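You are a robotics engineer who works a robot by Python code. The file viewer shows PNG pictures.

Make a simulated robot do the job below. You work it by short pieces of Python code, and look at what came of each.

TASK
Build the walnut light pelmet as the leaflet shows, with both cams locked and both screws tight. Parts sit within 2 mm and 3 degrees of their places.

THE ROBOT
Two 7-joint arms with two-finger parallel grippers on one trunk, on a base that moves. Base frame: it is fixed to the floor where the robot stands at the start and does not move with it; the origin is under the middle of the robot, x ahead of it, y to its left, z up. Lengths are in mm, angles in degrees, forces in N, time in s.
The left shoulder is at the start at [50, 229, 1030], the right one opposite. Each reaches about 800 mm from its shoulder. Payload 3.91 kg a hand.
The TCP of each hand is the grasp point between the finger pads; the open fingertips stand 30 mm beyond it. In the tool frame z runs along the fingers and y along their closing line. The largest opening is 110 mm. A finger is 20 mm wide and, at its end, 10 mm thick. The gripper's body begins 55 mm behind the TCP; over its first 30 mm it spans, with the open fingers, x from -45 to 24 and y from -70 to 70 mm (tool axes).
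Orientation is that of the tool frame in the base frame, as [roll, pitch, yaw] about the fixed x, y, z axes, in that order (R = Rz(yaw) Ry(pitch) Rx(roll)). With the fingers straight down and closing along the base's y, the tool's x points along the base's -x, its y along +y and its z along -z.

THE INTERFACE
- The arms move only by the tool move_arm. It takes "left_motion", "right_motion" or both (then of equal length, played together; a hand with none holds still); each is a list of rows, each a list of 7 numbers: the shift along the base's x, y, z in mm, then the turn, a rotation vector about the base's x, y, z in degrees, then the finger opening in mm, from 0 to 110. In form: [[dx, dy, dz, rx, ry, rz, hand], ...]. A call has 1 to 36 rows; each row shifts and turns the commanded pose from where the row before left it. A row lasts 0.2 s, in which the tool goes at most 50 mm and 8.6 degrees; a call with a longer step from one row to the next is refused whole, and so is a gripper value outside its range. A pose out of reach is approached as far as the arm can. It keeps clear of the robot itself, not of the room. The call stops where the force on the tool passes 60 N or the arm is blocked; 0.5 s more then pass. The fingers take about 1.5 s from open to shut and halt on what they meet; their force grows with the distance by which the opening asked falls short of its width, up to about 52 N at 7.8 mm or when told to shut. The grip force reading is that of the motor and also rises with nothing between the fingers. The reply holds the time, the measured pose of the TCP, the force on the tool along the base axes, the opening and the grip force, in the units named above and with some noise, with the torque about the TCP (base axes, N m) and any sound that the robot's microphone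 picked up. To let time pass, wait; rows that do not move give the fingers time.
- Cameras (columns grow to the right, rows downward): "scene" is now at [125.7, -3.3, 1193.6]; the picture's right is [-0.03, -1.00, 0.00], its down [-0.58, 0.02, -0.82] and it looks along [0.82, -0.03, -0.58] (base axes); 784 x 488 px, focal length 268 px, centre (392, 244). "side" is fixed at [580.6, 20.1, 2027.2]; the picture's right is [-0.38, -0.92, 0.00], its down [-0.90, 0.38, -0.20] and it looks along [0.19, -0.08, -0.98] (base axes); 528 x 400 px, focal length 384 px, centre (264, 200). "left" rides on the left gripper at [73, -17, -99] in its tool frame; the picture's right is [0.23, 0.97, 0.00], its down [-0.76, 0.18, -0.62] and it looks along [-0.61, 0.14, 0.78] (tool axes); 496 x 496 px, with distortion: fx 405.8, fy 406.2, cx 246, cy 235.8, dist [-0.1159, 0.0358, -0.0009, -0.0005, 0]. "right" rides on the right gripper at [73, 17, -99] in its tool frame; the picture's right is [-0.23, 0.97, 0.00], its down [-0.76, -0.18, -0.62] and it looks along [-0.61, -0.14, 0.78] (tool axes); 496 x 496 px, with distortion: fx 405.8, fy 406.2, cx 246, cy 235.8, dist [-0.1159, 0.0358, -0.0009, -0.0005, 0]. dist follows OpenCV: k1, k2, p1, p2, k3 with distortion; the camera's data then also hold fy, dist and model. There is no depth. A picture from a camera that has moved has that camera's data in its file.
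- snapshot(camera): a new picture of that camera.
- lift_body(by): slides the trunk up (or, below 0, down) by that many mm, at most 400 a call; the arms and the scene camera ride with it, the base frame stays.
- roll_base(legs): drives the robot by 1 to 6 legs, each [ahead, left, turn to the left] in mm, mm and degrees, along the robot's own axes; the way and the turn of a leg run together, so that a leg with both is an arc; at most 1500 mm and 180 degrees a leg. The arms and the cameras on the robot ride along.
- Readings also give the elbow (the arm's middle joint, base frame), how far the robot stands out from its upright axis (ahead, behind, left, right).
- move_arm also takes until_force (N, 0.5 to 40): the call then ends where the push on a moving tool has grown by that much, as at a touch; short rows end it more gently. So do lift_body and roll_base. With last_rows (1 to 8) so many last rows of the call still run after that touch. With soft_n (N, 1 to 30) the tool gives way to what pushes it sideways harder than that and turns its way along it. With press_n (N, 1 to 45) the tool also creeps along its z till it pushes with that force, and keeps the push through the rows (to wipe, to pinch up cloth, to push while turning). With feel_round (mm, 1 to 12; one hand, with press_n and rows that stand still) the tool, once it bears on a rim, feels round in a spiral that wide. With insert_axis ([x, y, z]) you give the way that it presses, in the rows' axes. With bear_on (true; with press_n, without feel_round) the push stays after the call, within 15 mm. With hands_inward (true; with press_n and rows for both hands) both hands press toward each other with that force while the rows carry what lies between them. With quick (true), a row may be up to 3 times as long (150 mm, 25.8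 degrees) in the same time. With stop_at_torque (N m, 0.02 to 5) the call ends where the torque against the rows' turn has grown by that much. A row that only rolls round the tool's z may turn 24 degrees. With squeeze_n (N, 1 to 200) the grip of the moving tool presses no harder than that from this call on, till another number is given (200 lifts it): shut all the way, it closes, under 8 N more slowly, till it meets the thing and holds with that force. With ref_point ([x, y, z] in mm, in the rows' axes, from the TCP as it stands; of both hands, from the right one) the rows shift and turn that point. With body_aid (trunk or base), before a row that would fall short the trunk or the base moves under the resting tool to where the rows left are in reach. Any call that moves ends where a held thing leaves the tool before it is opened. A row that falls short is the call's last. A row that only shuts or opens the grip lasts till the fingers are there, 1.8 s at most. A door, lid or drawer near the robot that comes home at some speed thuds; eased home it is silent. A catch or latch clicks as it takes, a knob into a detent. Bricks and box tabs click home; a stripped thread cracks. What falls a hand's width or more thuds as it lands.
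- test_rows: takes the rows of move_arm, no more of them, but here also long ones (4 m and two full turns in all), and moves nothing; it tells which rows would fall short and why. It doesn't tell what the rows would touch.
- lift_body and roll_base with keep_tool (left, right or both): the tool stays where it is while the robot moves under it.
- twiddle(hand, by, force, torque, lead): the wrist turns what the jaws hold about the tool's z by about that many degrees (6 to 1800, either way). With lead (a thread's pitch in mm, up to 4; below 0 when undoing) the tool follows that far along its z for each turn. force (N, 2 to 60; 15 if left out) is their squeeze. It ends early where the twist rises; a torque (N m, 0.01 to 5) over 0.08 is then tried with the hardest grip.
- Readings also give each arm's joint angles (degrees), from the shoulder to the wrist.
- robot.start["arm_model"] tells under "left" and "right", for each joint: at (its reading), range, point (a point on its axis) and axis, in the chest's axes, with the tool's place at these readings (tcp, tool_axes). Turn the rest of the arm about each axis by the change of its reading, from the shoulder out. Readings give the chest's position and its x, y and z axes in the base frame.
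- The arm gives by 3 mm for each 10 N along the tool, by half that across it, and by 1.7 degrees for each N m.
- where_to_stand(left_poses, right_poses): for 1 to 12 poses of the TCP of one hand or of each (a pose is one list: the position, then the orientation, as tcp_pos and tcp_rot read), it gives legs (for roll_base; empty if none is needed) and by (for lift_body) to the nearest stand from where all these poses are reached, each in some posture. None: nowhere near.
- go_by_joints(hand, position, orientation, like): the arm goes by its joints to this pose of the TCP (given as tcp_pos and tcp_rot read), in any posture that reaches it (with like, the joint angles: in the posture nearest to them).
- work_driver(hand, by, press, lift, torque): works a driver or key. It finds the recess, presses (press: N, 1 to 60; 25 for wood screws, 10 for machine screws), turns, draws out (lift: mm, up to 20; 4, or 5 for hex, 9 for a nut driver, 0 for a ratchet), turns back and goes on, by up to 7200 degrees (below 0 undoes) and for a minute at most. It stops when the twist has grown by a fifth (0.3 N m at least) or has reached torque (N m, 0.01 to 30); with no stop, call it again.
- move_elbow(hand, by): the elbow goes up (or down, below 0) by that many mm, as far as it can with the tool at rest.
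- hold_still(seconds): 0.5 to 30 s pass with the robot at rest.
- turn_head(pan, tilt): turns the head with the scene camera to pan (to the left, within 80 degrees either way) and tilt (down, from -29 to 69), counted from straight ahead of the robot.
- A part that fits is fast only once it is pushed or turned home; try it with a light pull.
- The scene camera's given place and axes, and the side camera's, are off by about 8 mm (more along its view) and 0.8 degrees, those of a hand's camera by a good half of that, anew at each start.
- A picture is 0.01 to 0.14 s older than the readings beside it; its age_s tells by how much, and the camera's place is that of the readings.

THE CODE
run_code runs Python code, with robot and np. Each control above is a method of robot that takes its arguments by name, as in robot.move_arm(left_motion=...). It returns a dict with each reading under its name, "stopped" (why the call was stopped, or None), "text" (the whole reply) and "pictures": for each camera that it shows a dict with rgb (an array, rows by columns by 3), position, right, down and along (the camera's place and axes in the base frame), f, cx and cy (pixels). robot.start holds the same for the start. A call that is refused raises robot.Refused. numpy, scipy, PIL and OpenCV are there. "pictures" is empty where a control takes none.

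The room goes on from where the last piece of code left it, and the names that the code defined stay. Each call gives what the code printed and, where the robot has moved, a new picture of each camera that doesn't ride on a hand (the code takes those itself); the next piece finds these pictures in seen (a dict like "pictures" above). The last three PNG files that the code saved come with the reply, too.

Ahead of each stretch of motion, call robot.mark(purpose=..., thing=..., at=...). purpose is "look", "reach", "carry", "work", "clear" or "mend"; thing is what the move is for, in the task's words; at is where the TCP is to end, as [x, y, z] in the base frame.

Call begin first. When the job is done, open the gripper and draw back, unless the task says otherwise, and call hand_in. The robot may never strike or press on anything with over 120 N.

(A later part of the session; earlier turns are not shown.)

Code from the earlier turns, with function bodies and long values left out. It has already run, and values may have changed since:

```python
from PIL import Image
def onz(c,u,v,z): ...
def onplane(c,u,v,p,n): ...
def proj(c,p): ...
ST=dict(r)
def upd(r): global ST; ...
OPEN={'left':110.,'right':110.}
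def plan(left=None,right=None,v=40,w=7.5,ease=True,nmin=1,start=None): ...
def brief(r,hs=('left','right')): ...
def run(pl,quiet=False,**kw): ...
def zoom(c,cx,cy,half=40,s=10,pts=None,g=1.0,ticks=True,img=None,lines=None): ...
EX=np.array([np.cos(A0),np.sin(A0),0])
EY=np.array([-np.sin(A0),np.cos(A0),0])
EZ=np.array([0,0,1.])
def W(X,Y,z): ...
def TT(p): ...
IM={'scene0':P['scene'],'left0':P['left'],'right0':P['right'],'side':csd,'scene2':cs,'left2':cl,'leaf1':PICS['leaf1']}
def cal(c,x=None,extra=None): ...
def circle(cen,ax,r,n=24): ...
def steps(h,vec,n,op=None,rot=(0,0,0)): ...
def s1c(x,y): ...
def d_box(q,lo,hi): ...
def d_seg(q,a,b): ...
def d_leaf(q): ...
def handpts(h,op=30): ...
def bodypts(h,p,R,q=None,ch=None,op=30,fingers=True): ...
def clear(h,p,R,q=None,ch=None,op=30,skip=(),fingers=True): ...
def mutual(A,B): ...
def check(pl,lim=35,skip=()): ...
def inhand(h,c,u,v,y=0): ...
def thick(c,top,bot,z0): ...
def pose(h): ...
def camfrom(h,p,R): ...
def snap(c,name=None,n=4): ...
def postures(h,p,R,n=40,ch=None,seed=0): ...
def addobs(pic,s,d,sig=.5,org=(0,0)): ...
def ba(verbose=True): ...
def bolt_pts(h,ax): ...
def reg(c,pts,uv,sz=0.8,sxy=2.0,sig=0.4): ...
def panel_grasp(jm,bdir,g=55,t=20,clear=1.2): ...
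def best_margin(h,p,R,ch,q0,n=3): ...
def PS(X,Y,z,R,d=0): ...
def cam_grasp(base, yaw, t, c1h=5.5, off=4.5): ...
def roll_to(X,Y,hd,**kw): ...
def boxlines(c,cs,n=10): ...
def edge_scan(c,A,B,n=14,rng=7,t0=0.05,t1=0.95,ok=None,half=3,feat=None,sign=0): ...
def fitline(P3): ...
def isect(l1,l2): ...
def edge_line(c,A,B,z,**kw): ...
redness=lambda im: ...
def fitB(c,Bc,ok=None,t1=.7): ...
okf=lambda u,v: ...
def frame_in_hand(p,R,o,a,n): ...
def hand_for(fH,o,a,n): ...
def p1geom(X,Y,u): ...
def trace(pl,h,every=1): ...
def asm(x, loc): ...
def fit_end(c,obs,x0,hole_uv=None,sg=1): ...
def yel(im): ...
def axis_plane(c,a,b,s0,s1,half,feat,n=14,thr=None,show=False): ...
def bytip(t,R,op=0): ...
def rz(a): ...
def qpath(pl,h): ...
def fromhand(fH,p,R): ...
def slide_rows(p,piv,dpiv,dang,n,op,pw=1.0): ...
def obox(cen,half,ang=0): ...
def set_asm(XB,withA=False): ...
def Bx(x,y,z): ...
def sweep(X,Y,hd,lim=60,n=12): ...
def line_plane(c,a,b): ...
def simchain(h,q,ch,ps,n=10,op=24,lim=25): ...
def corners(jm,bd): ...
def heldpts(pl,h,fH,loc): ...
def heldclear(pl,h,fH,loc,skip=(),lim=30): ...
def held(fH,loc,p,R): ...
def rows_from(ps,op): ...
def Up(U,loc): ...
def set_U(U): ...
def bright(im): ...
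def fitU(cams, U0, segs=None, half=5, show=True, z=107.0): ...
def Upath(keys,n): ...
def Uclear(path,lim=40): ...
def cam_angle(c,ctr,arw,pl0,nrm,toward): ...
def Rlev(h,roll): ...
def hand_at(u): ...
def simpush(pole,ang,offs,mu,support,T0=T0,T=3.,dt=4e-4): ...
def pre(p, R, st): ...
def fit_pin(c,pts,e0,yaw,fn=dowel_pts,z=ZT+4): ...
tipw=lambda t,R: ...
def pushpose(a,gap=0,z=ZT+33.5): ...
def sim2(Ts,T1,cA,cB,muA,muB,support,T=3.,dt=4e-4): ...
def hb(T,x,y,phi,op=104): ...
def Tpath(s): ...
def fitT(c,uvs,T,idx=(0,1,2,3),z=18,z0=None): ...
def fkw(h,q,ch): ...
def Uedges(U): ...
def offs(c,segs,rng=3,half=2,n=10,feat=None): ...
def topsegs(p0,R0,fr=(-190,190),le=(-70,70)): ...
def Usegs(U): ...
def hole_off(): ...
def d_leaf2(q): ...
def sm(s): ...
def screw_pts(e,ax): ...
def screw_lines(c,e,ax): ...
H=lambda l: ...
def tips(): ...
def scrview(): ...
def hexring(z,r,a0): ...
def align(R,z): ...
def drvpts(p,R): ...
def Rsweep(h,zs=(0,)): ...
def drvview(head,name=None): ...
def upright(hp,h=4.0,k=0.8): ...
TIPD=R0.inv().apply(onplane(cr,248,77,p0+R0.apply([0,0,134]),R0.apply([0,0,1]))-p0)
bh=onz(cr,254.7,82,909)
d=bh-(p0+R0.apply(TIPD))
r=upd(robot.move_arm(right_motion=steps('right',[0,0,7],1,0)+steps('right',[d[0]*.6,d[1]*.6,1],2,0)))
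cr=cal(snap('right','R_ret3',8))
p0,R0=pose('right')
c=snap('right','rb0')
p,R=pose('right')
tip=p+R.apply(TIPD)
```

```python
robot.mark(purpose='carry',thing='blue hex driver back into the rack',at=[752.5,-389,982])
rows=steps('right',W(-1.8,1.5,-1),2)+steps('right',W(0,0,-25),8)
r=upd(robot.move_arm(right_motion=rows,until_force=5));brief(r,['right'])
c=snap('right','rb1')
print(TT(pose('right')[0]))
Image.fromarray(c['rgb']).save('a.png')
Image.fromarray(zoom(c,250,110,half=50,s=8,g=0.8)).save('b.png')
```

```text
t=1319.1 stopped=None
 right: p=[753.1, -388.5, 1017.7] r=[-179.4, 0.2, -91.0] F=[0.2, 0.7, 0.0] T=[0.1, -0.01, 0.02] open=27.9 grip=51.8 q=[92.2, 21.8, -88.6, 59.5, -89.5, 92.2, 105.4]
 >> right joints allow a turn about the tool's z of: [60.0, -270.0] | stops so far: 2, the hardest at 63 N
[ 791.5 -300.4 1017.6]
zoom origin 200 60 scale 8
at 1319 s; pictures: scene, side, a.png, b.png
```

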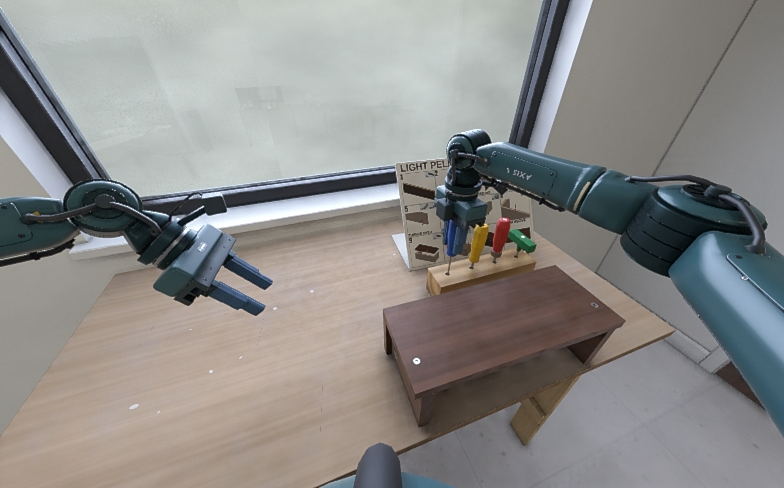

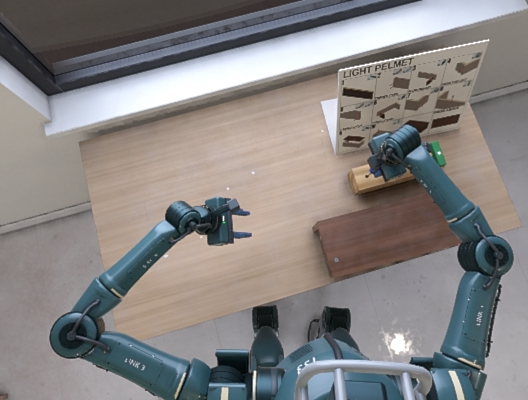

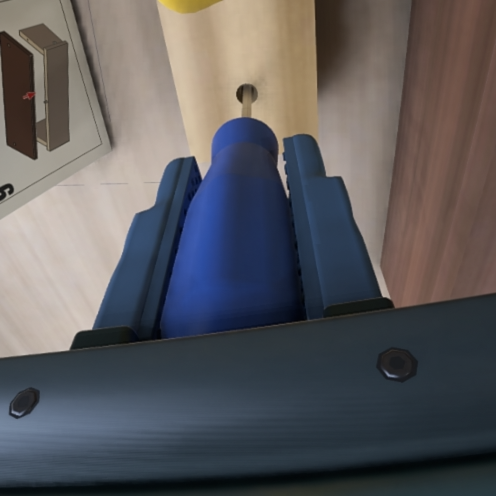

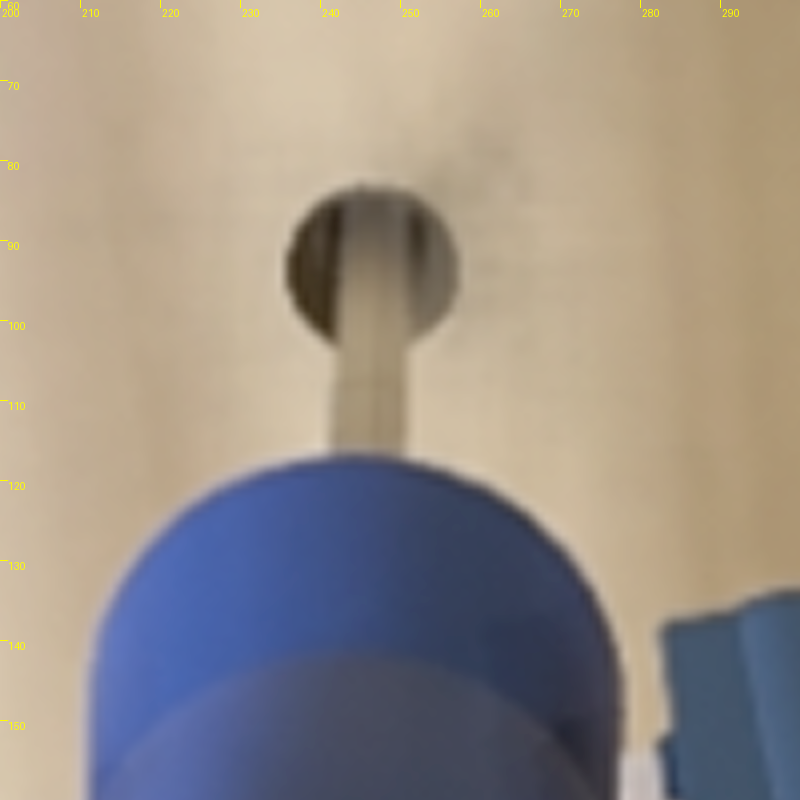

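```python
rows=steps('right',W(0,0,-30),7)+steps('right',W(0,0,-12),6)
r=upd(robot.move_arm(right_motion=rows,until_force=4));brief(r,['right'])
c=snap('right','rb2')
print(TT(pose('right')[0]))
Image.fromarray(c['rgb']).save('a.png')
s=snap('scene'); Image.fromarray(zoom(s,480,240,half=70,s=6)).save('b.png')
```

```text
t=1322.4 stopped=stopped in row 13 (right hand): the force on the tool changed by as much as was asked; the commanded pose now lies on the row's line, as far along as the tool got
 right: p=[752.8, -387.9, 981.2] r=[-179.2, -0.2, -91.0] F=[0.0, -0.8, 0.5] T=[0.0, 0.04, -0.01] open=27.9 grip=51.7 q=[88.7, 21.7, -89.8, 59.7, -91.3, 88.5, 105.6]
 >> right joints allow a turn about the tool's z of: [60.0, -270.0] | stops so far: 2, the hardest at 63 N | stopped in row 13 (right hand): the force on the tool changed by as much as was asked; the commanded pose now lies on the row's line, as far along as the tool got
[ 791.4 -300.   980.6]
zoom origin 410 170 scale 6
at 1322 s; pictures: scene, side, a.png, b.png
```

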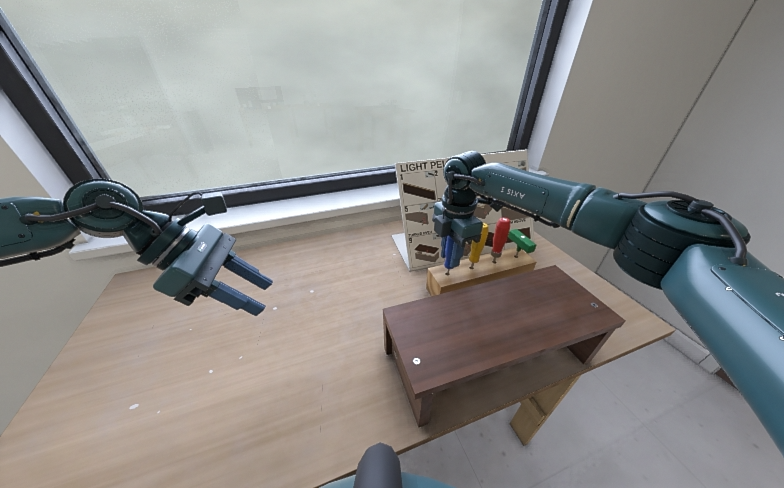

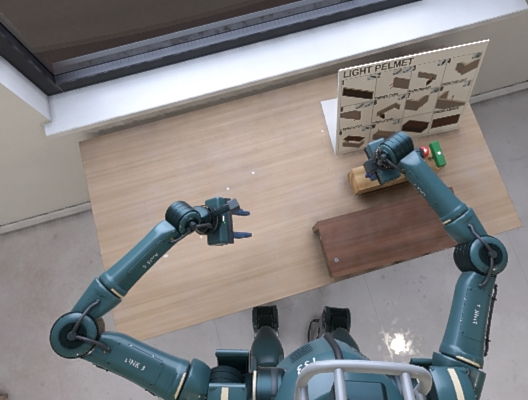

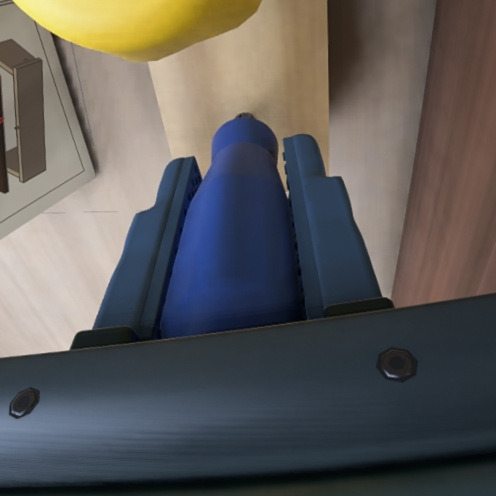

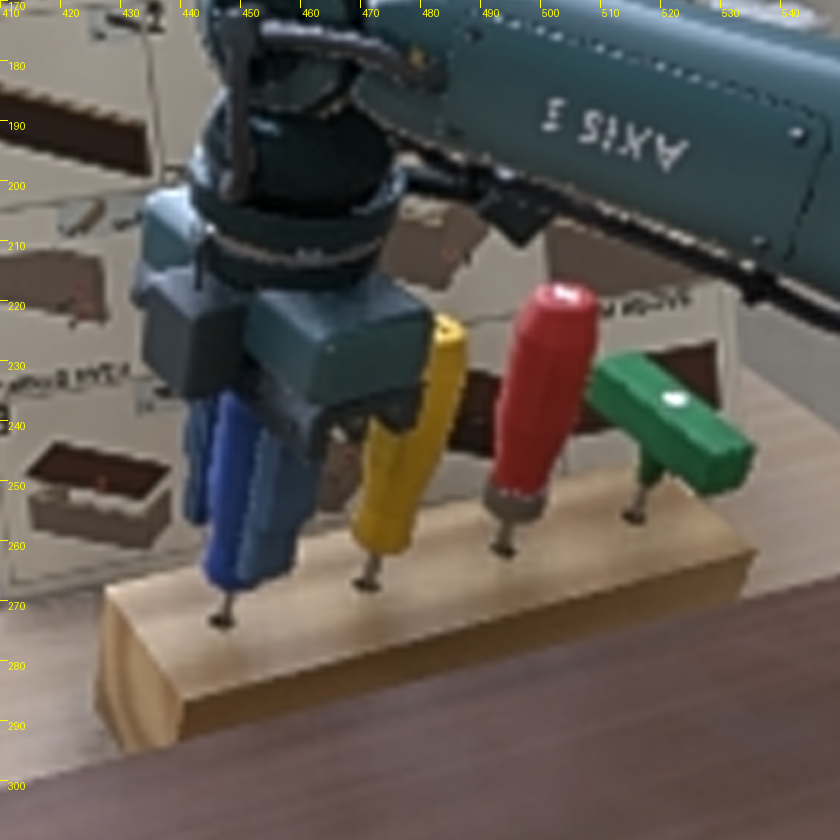

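```python
p,R=pose('right')
end=W(560,-470,1140)
robot.mark(purpose='clear',thing='blue hex driver',at=[float(x) for x in end])
r=upd(robot.move_arm(right_motion=[[0,0,0,0,0,0,50]]));OPEN['right']=50.0;brief(r,['right'])
c=snap('right','rb3');Image.fromarray(c['rgb']).save('a.png')
p,R=pose('right')
pl=plan(right=[(p+np.array([0,0,60]),R,50),(p+np.array([0,0,125]),R,50),(W(730,-340,1135),R,50),(end,R,50)],v=35)
print(len(pl['right_motion']));print(check(pl))
print(robot.test_rows(**pl)['text'])
```

```text
t=1322.9 stopped=None
 right: p=[752.8, -387.9, 981.3] r=[-179.2, -0.2, -91.0] F=[0.0, -0.2, -0.3] T=[-0.02, 0.04, 0.02] open=50.3 grip=0.0 q=[88.7, 21.7, -89.8, 59.7, -91.3, 88.5, 105.6]
 >> right joints allow a turn about the tool's z of: [60.0, -270.0] | stops so far: 2, the hardest at 63 N
14
14 rows; near: {('right', 'yel'): (31, 1)} end q {'right': [105, 69, -82, 98, -81, 111, 98]}
None
every row is in reach
at 1323 s; pictures: scene, side, a.png
```

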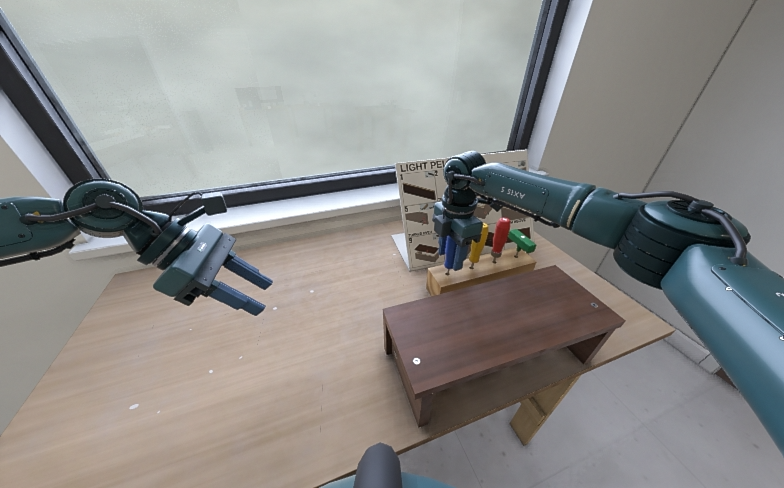

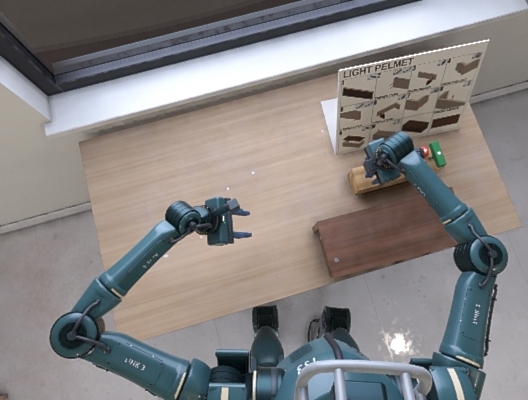

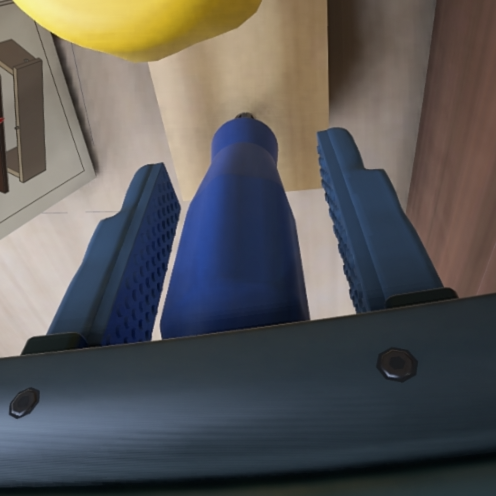

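```python
r=run(pl)
c=snap('right','rb4');Image.fromarray(c['rgb']).save('a.png')
s=snap('scene','fin_scene'); Image.fromarray(zoom(s,505,320,half=(140,120),s=4)).save('b.png')
d=snap('side','fin_side'); Image.fromarray(zoom(d,400,190,half=(110,100),s=5)).save('c.png')
```

```text
t=1326.1 stopped=None
 right: p=[503.1, -530.7, 1137.8] r=[-179.1, -0.2, -91.0] F=[-0.5, 0.5, 0.1] T=[0.03, -0.05, -0.02] open=50.3 grip=0.1 q=[103.3, 69.4, -79.5, 98.2, -81.9, 111.0, 98.3]
 >> right joints allow a turn about the tool's z of: [70.0, -270.0] | stops so far: 2, the hardest at 63 N
zoom origin 365 200 scale 4
zoom origin 290 90 scale 5
at 1326 s; pictures: scene, side, a.png, b.png, c.png
```

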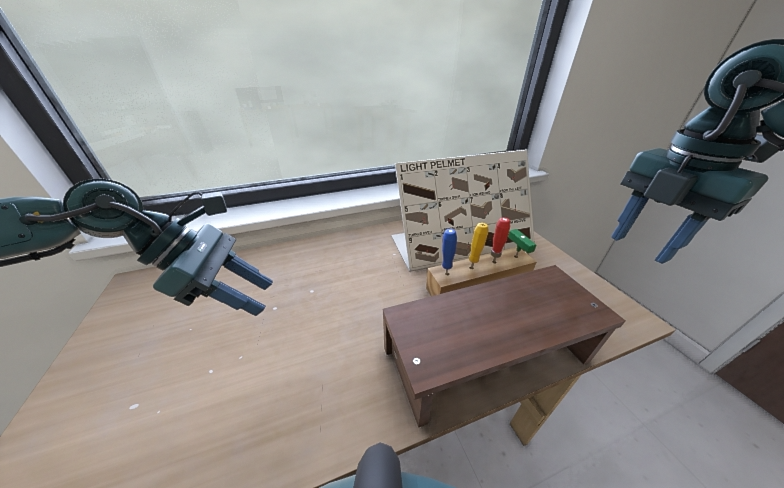

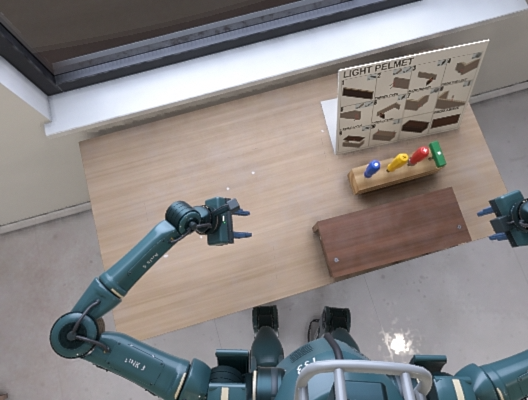

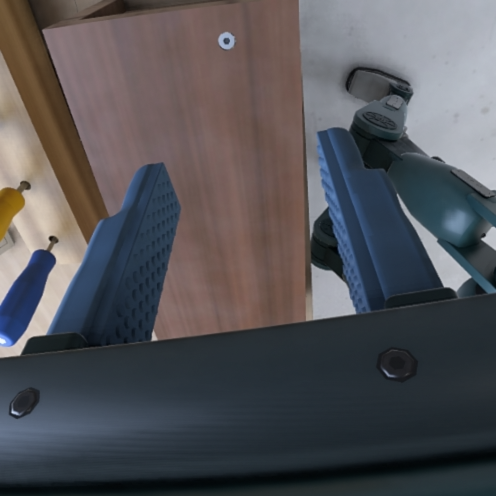

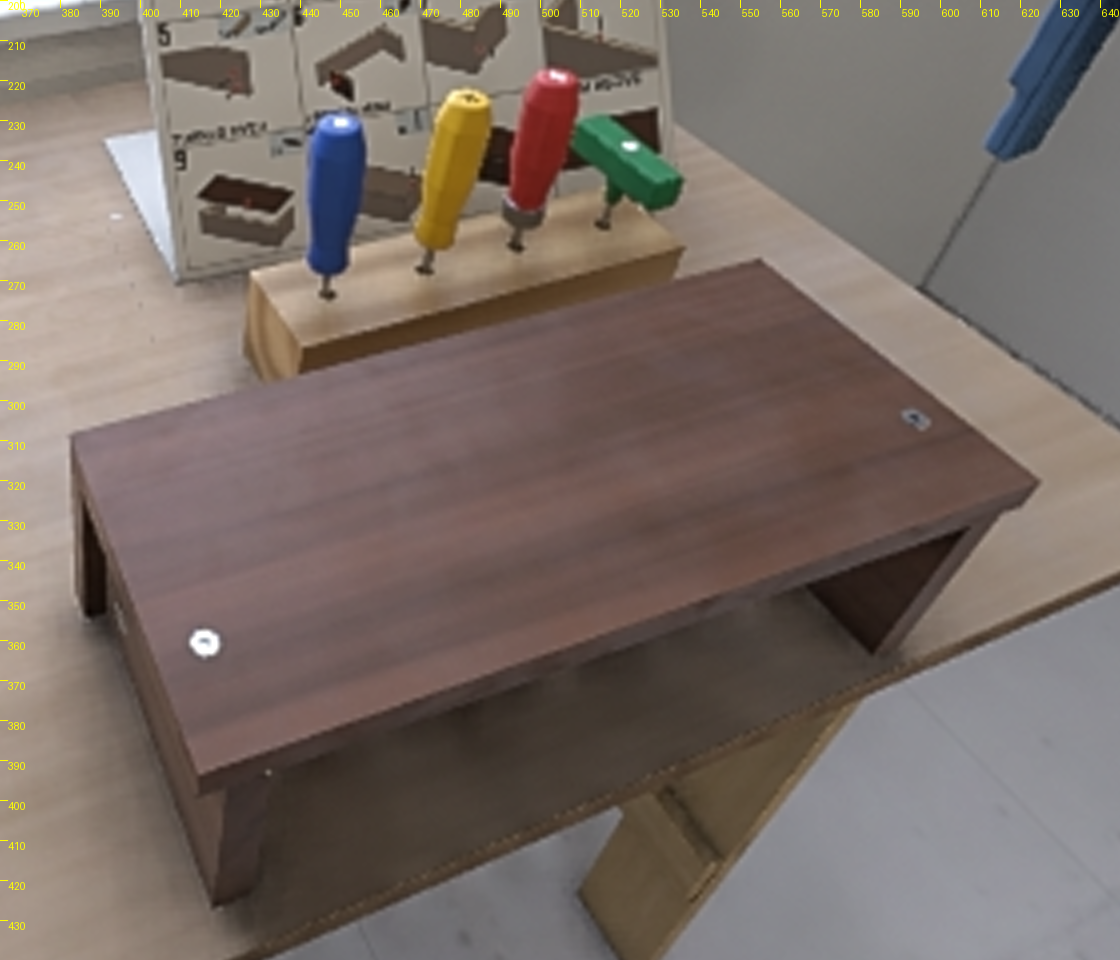

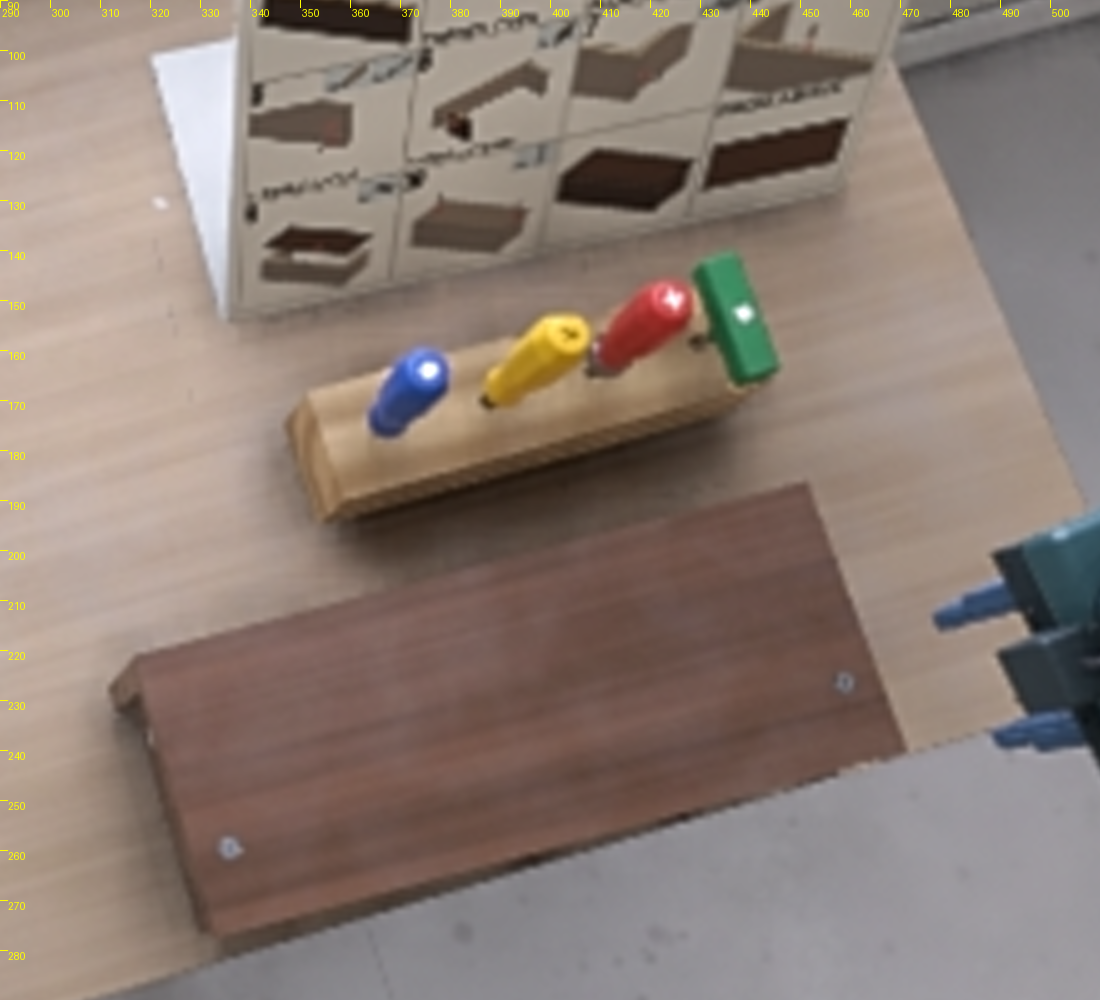

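```python
s0=robot.start['pictures']['side']
a=zoom(s0,400,130,half=(100,95),s=3);b=zoom(IM['fin_side'],400,130,half=(100,95),s=3)
Image.fromarray(np.hstack([a,b])).save('a.png')
Image.fromarray(np.hstack([s0['rgb'],IM['fin_side']['rgb']])).save('b.png')
Image.fromarray(zoom(IM['rb4'],170,45,half=(140,45),s=4)).save('c.png')
```

```text
zoom origin 300 35 scale 3
zoom origin 300 35 scale 3
zoom origin 30 0 scale 4
at 1326 s; pictures: a.png, b.png, c.png
```

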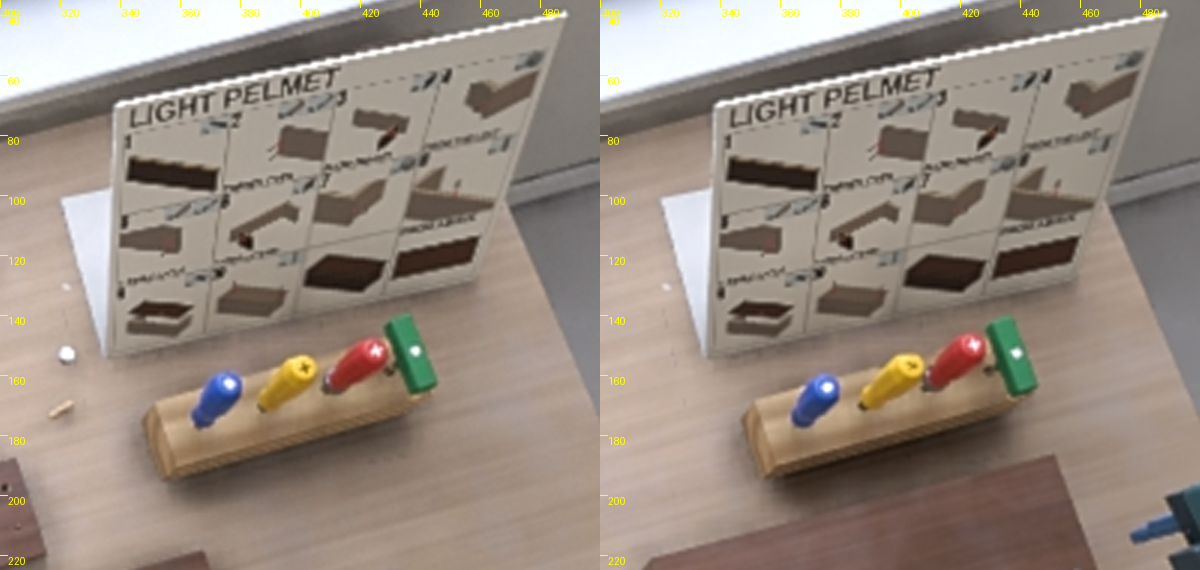

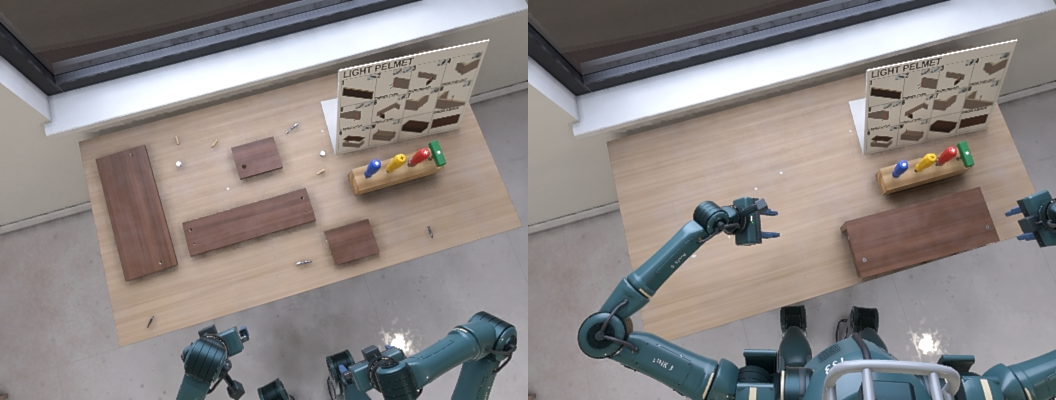

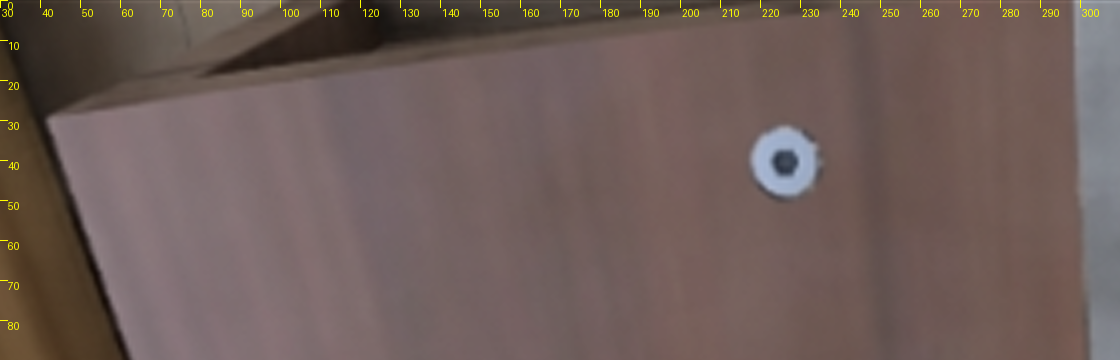

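Request:
hand_in()

```text
Handed in.
```

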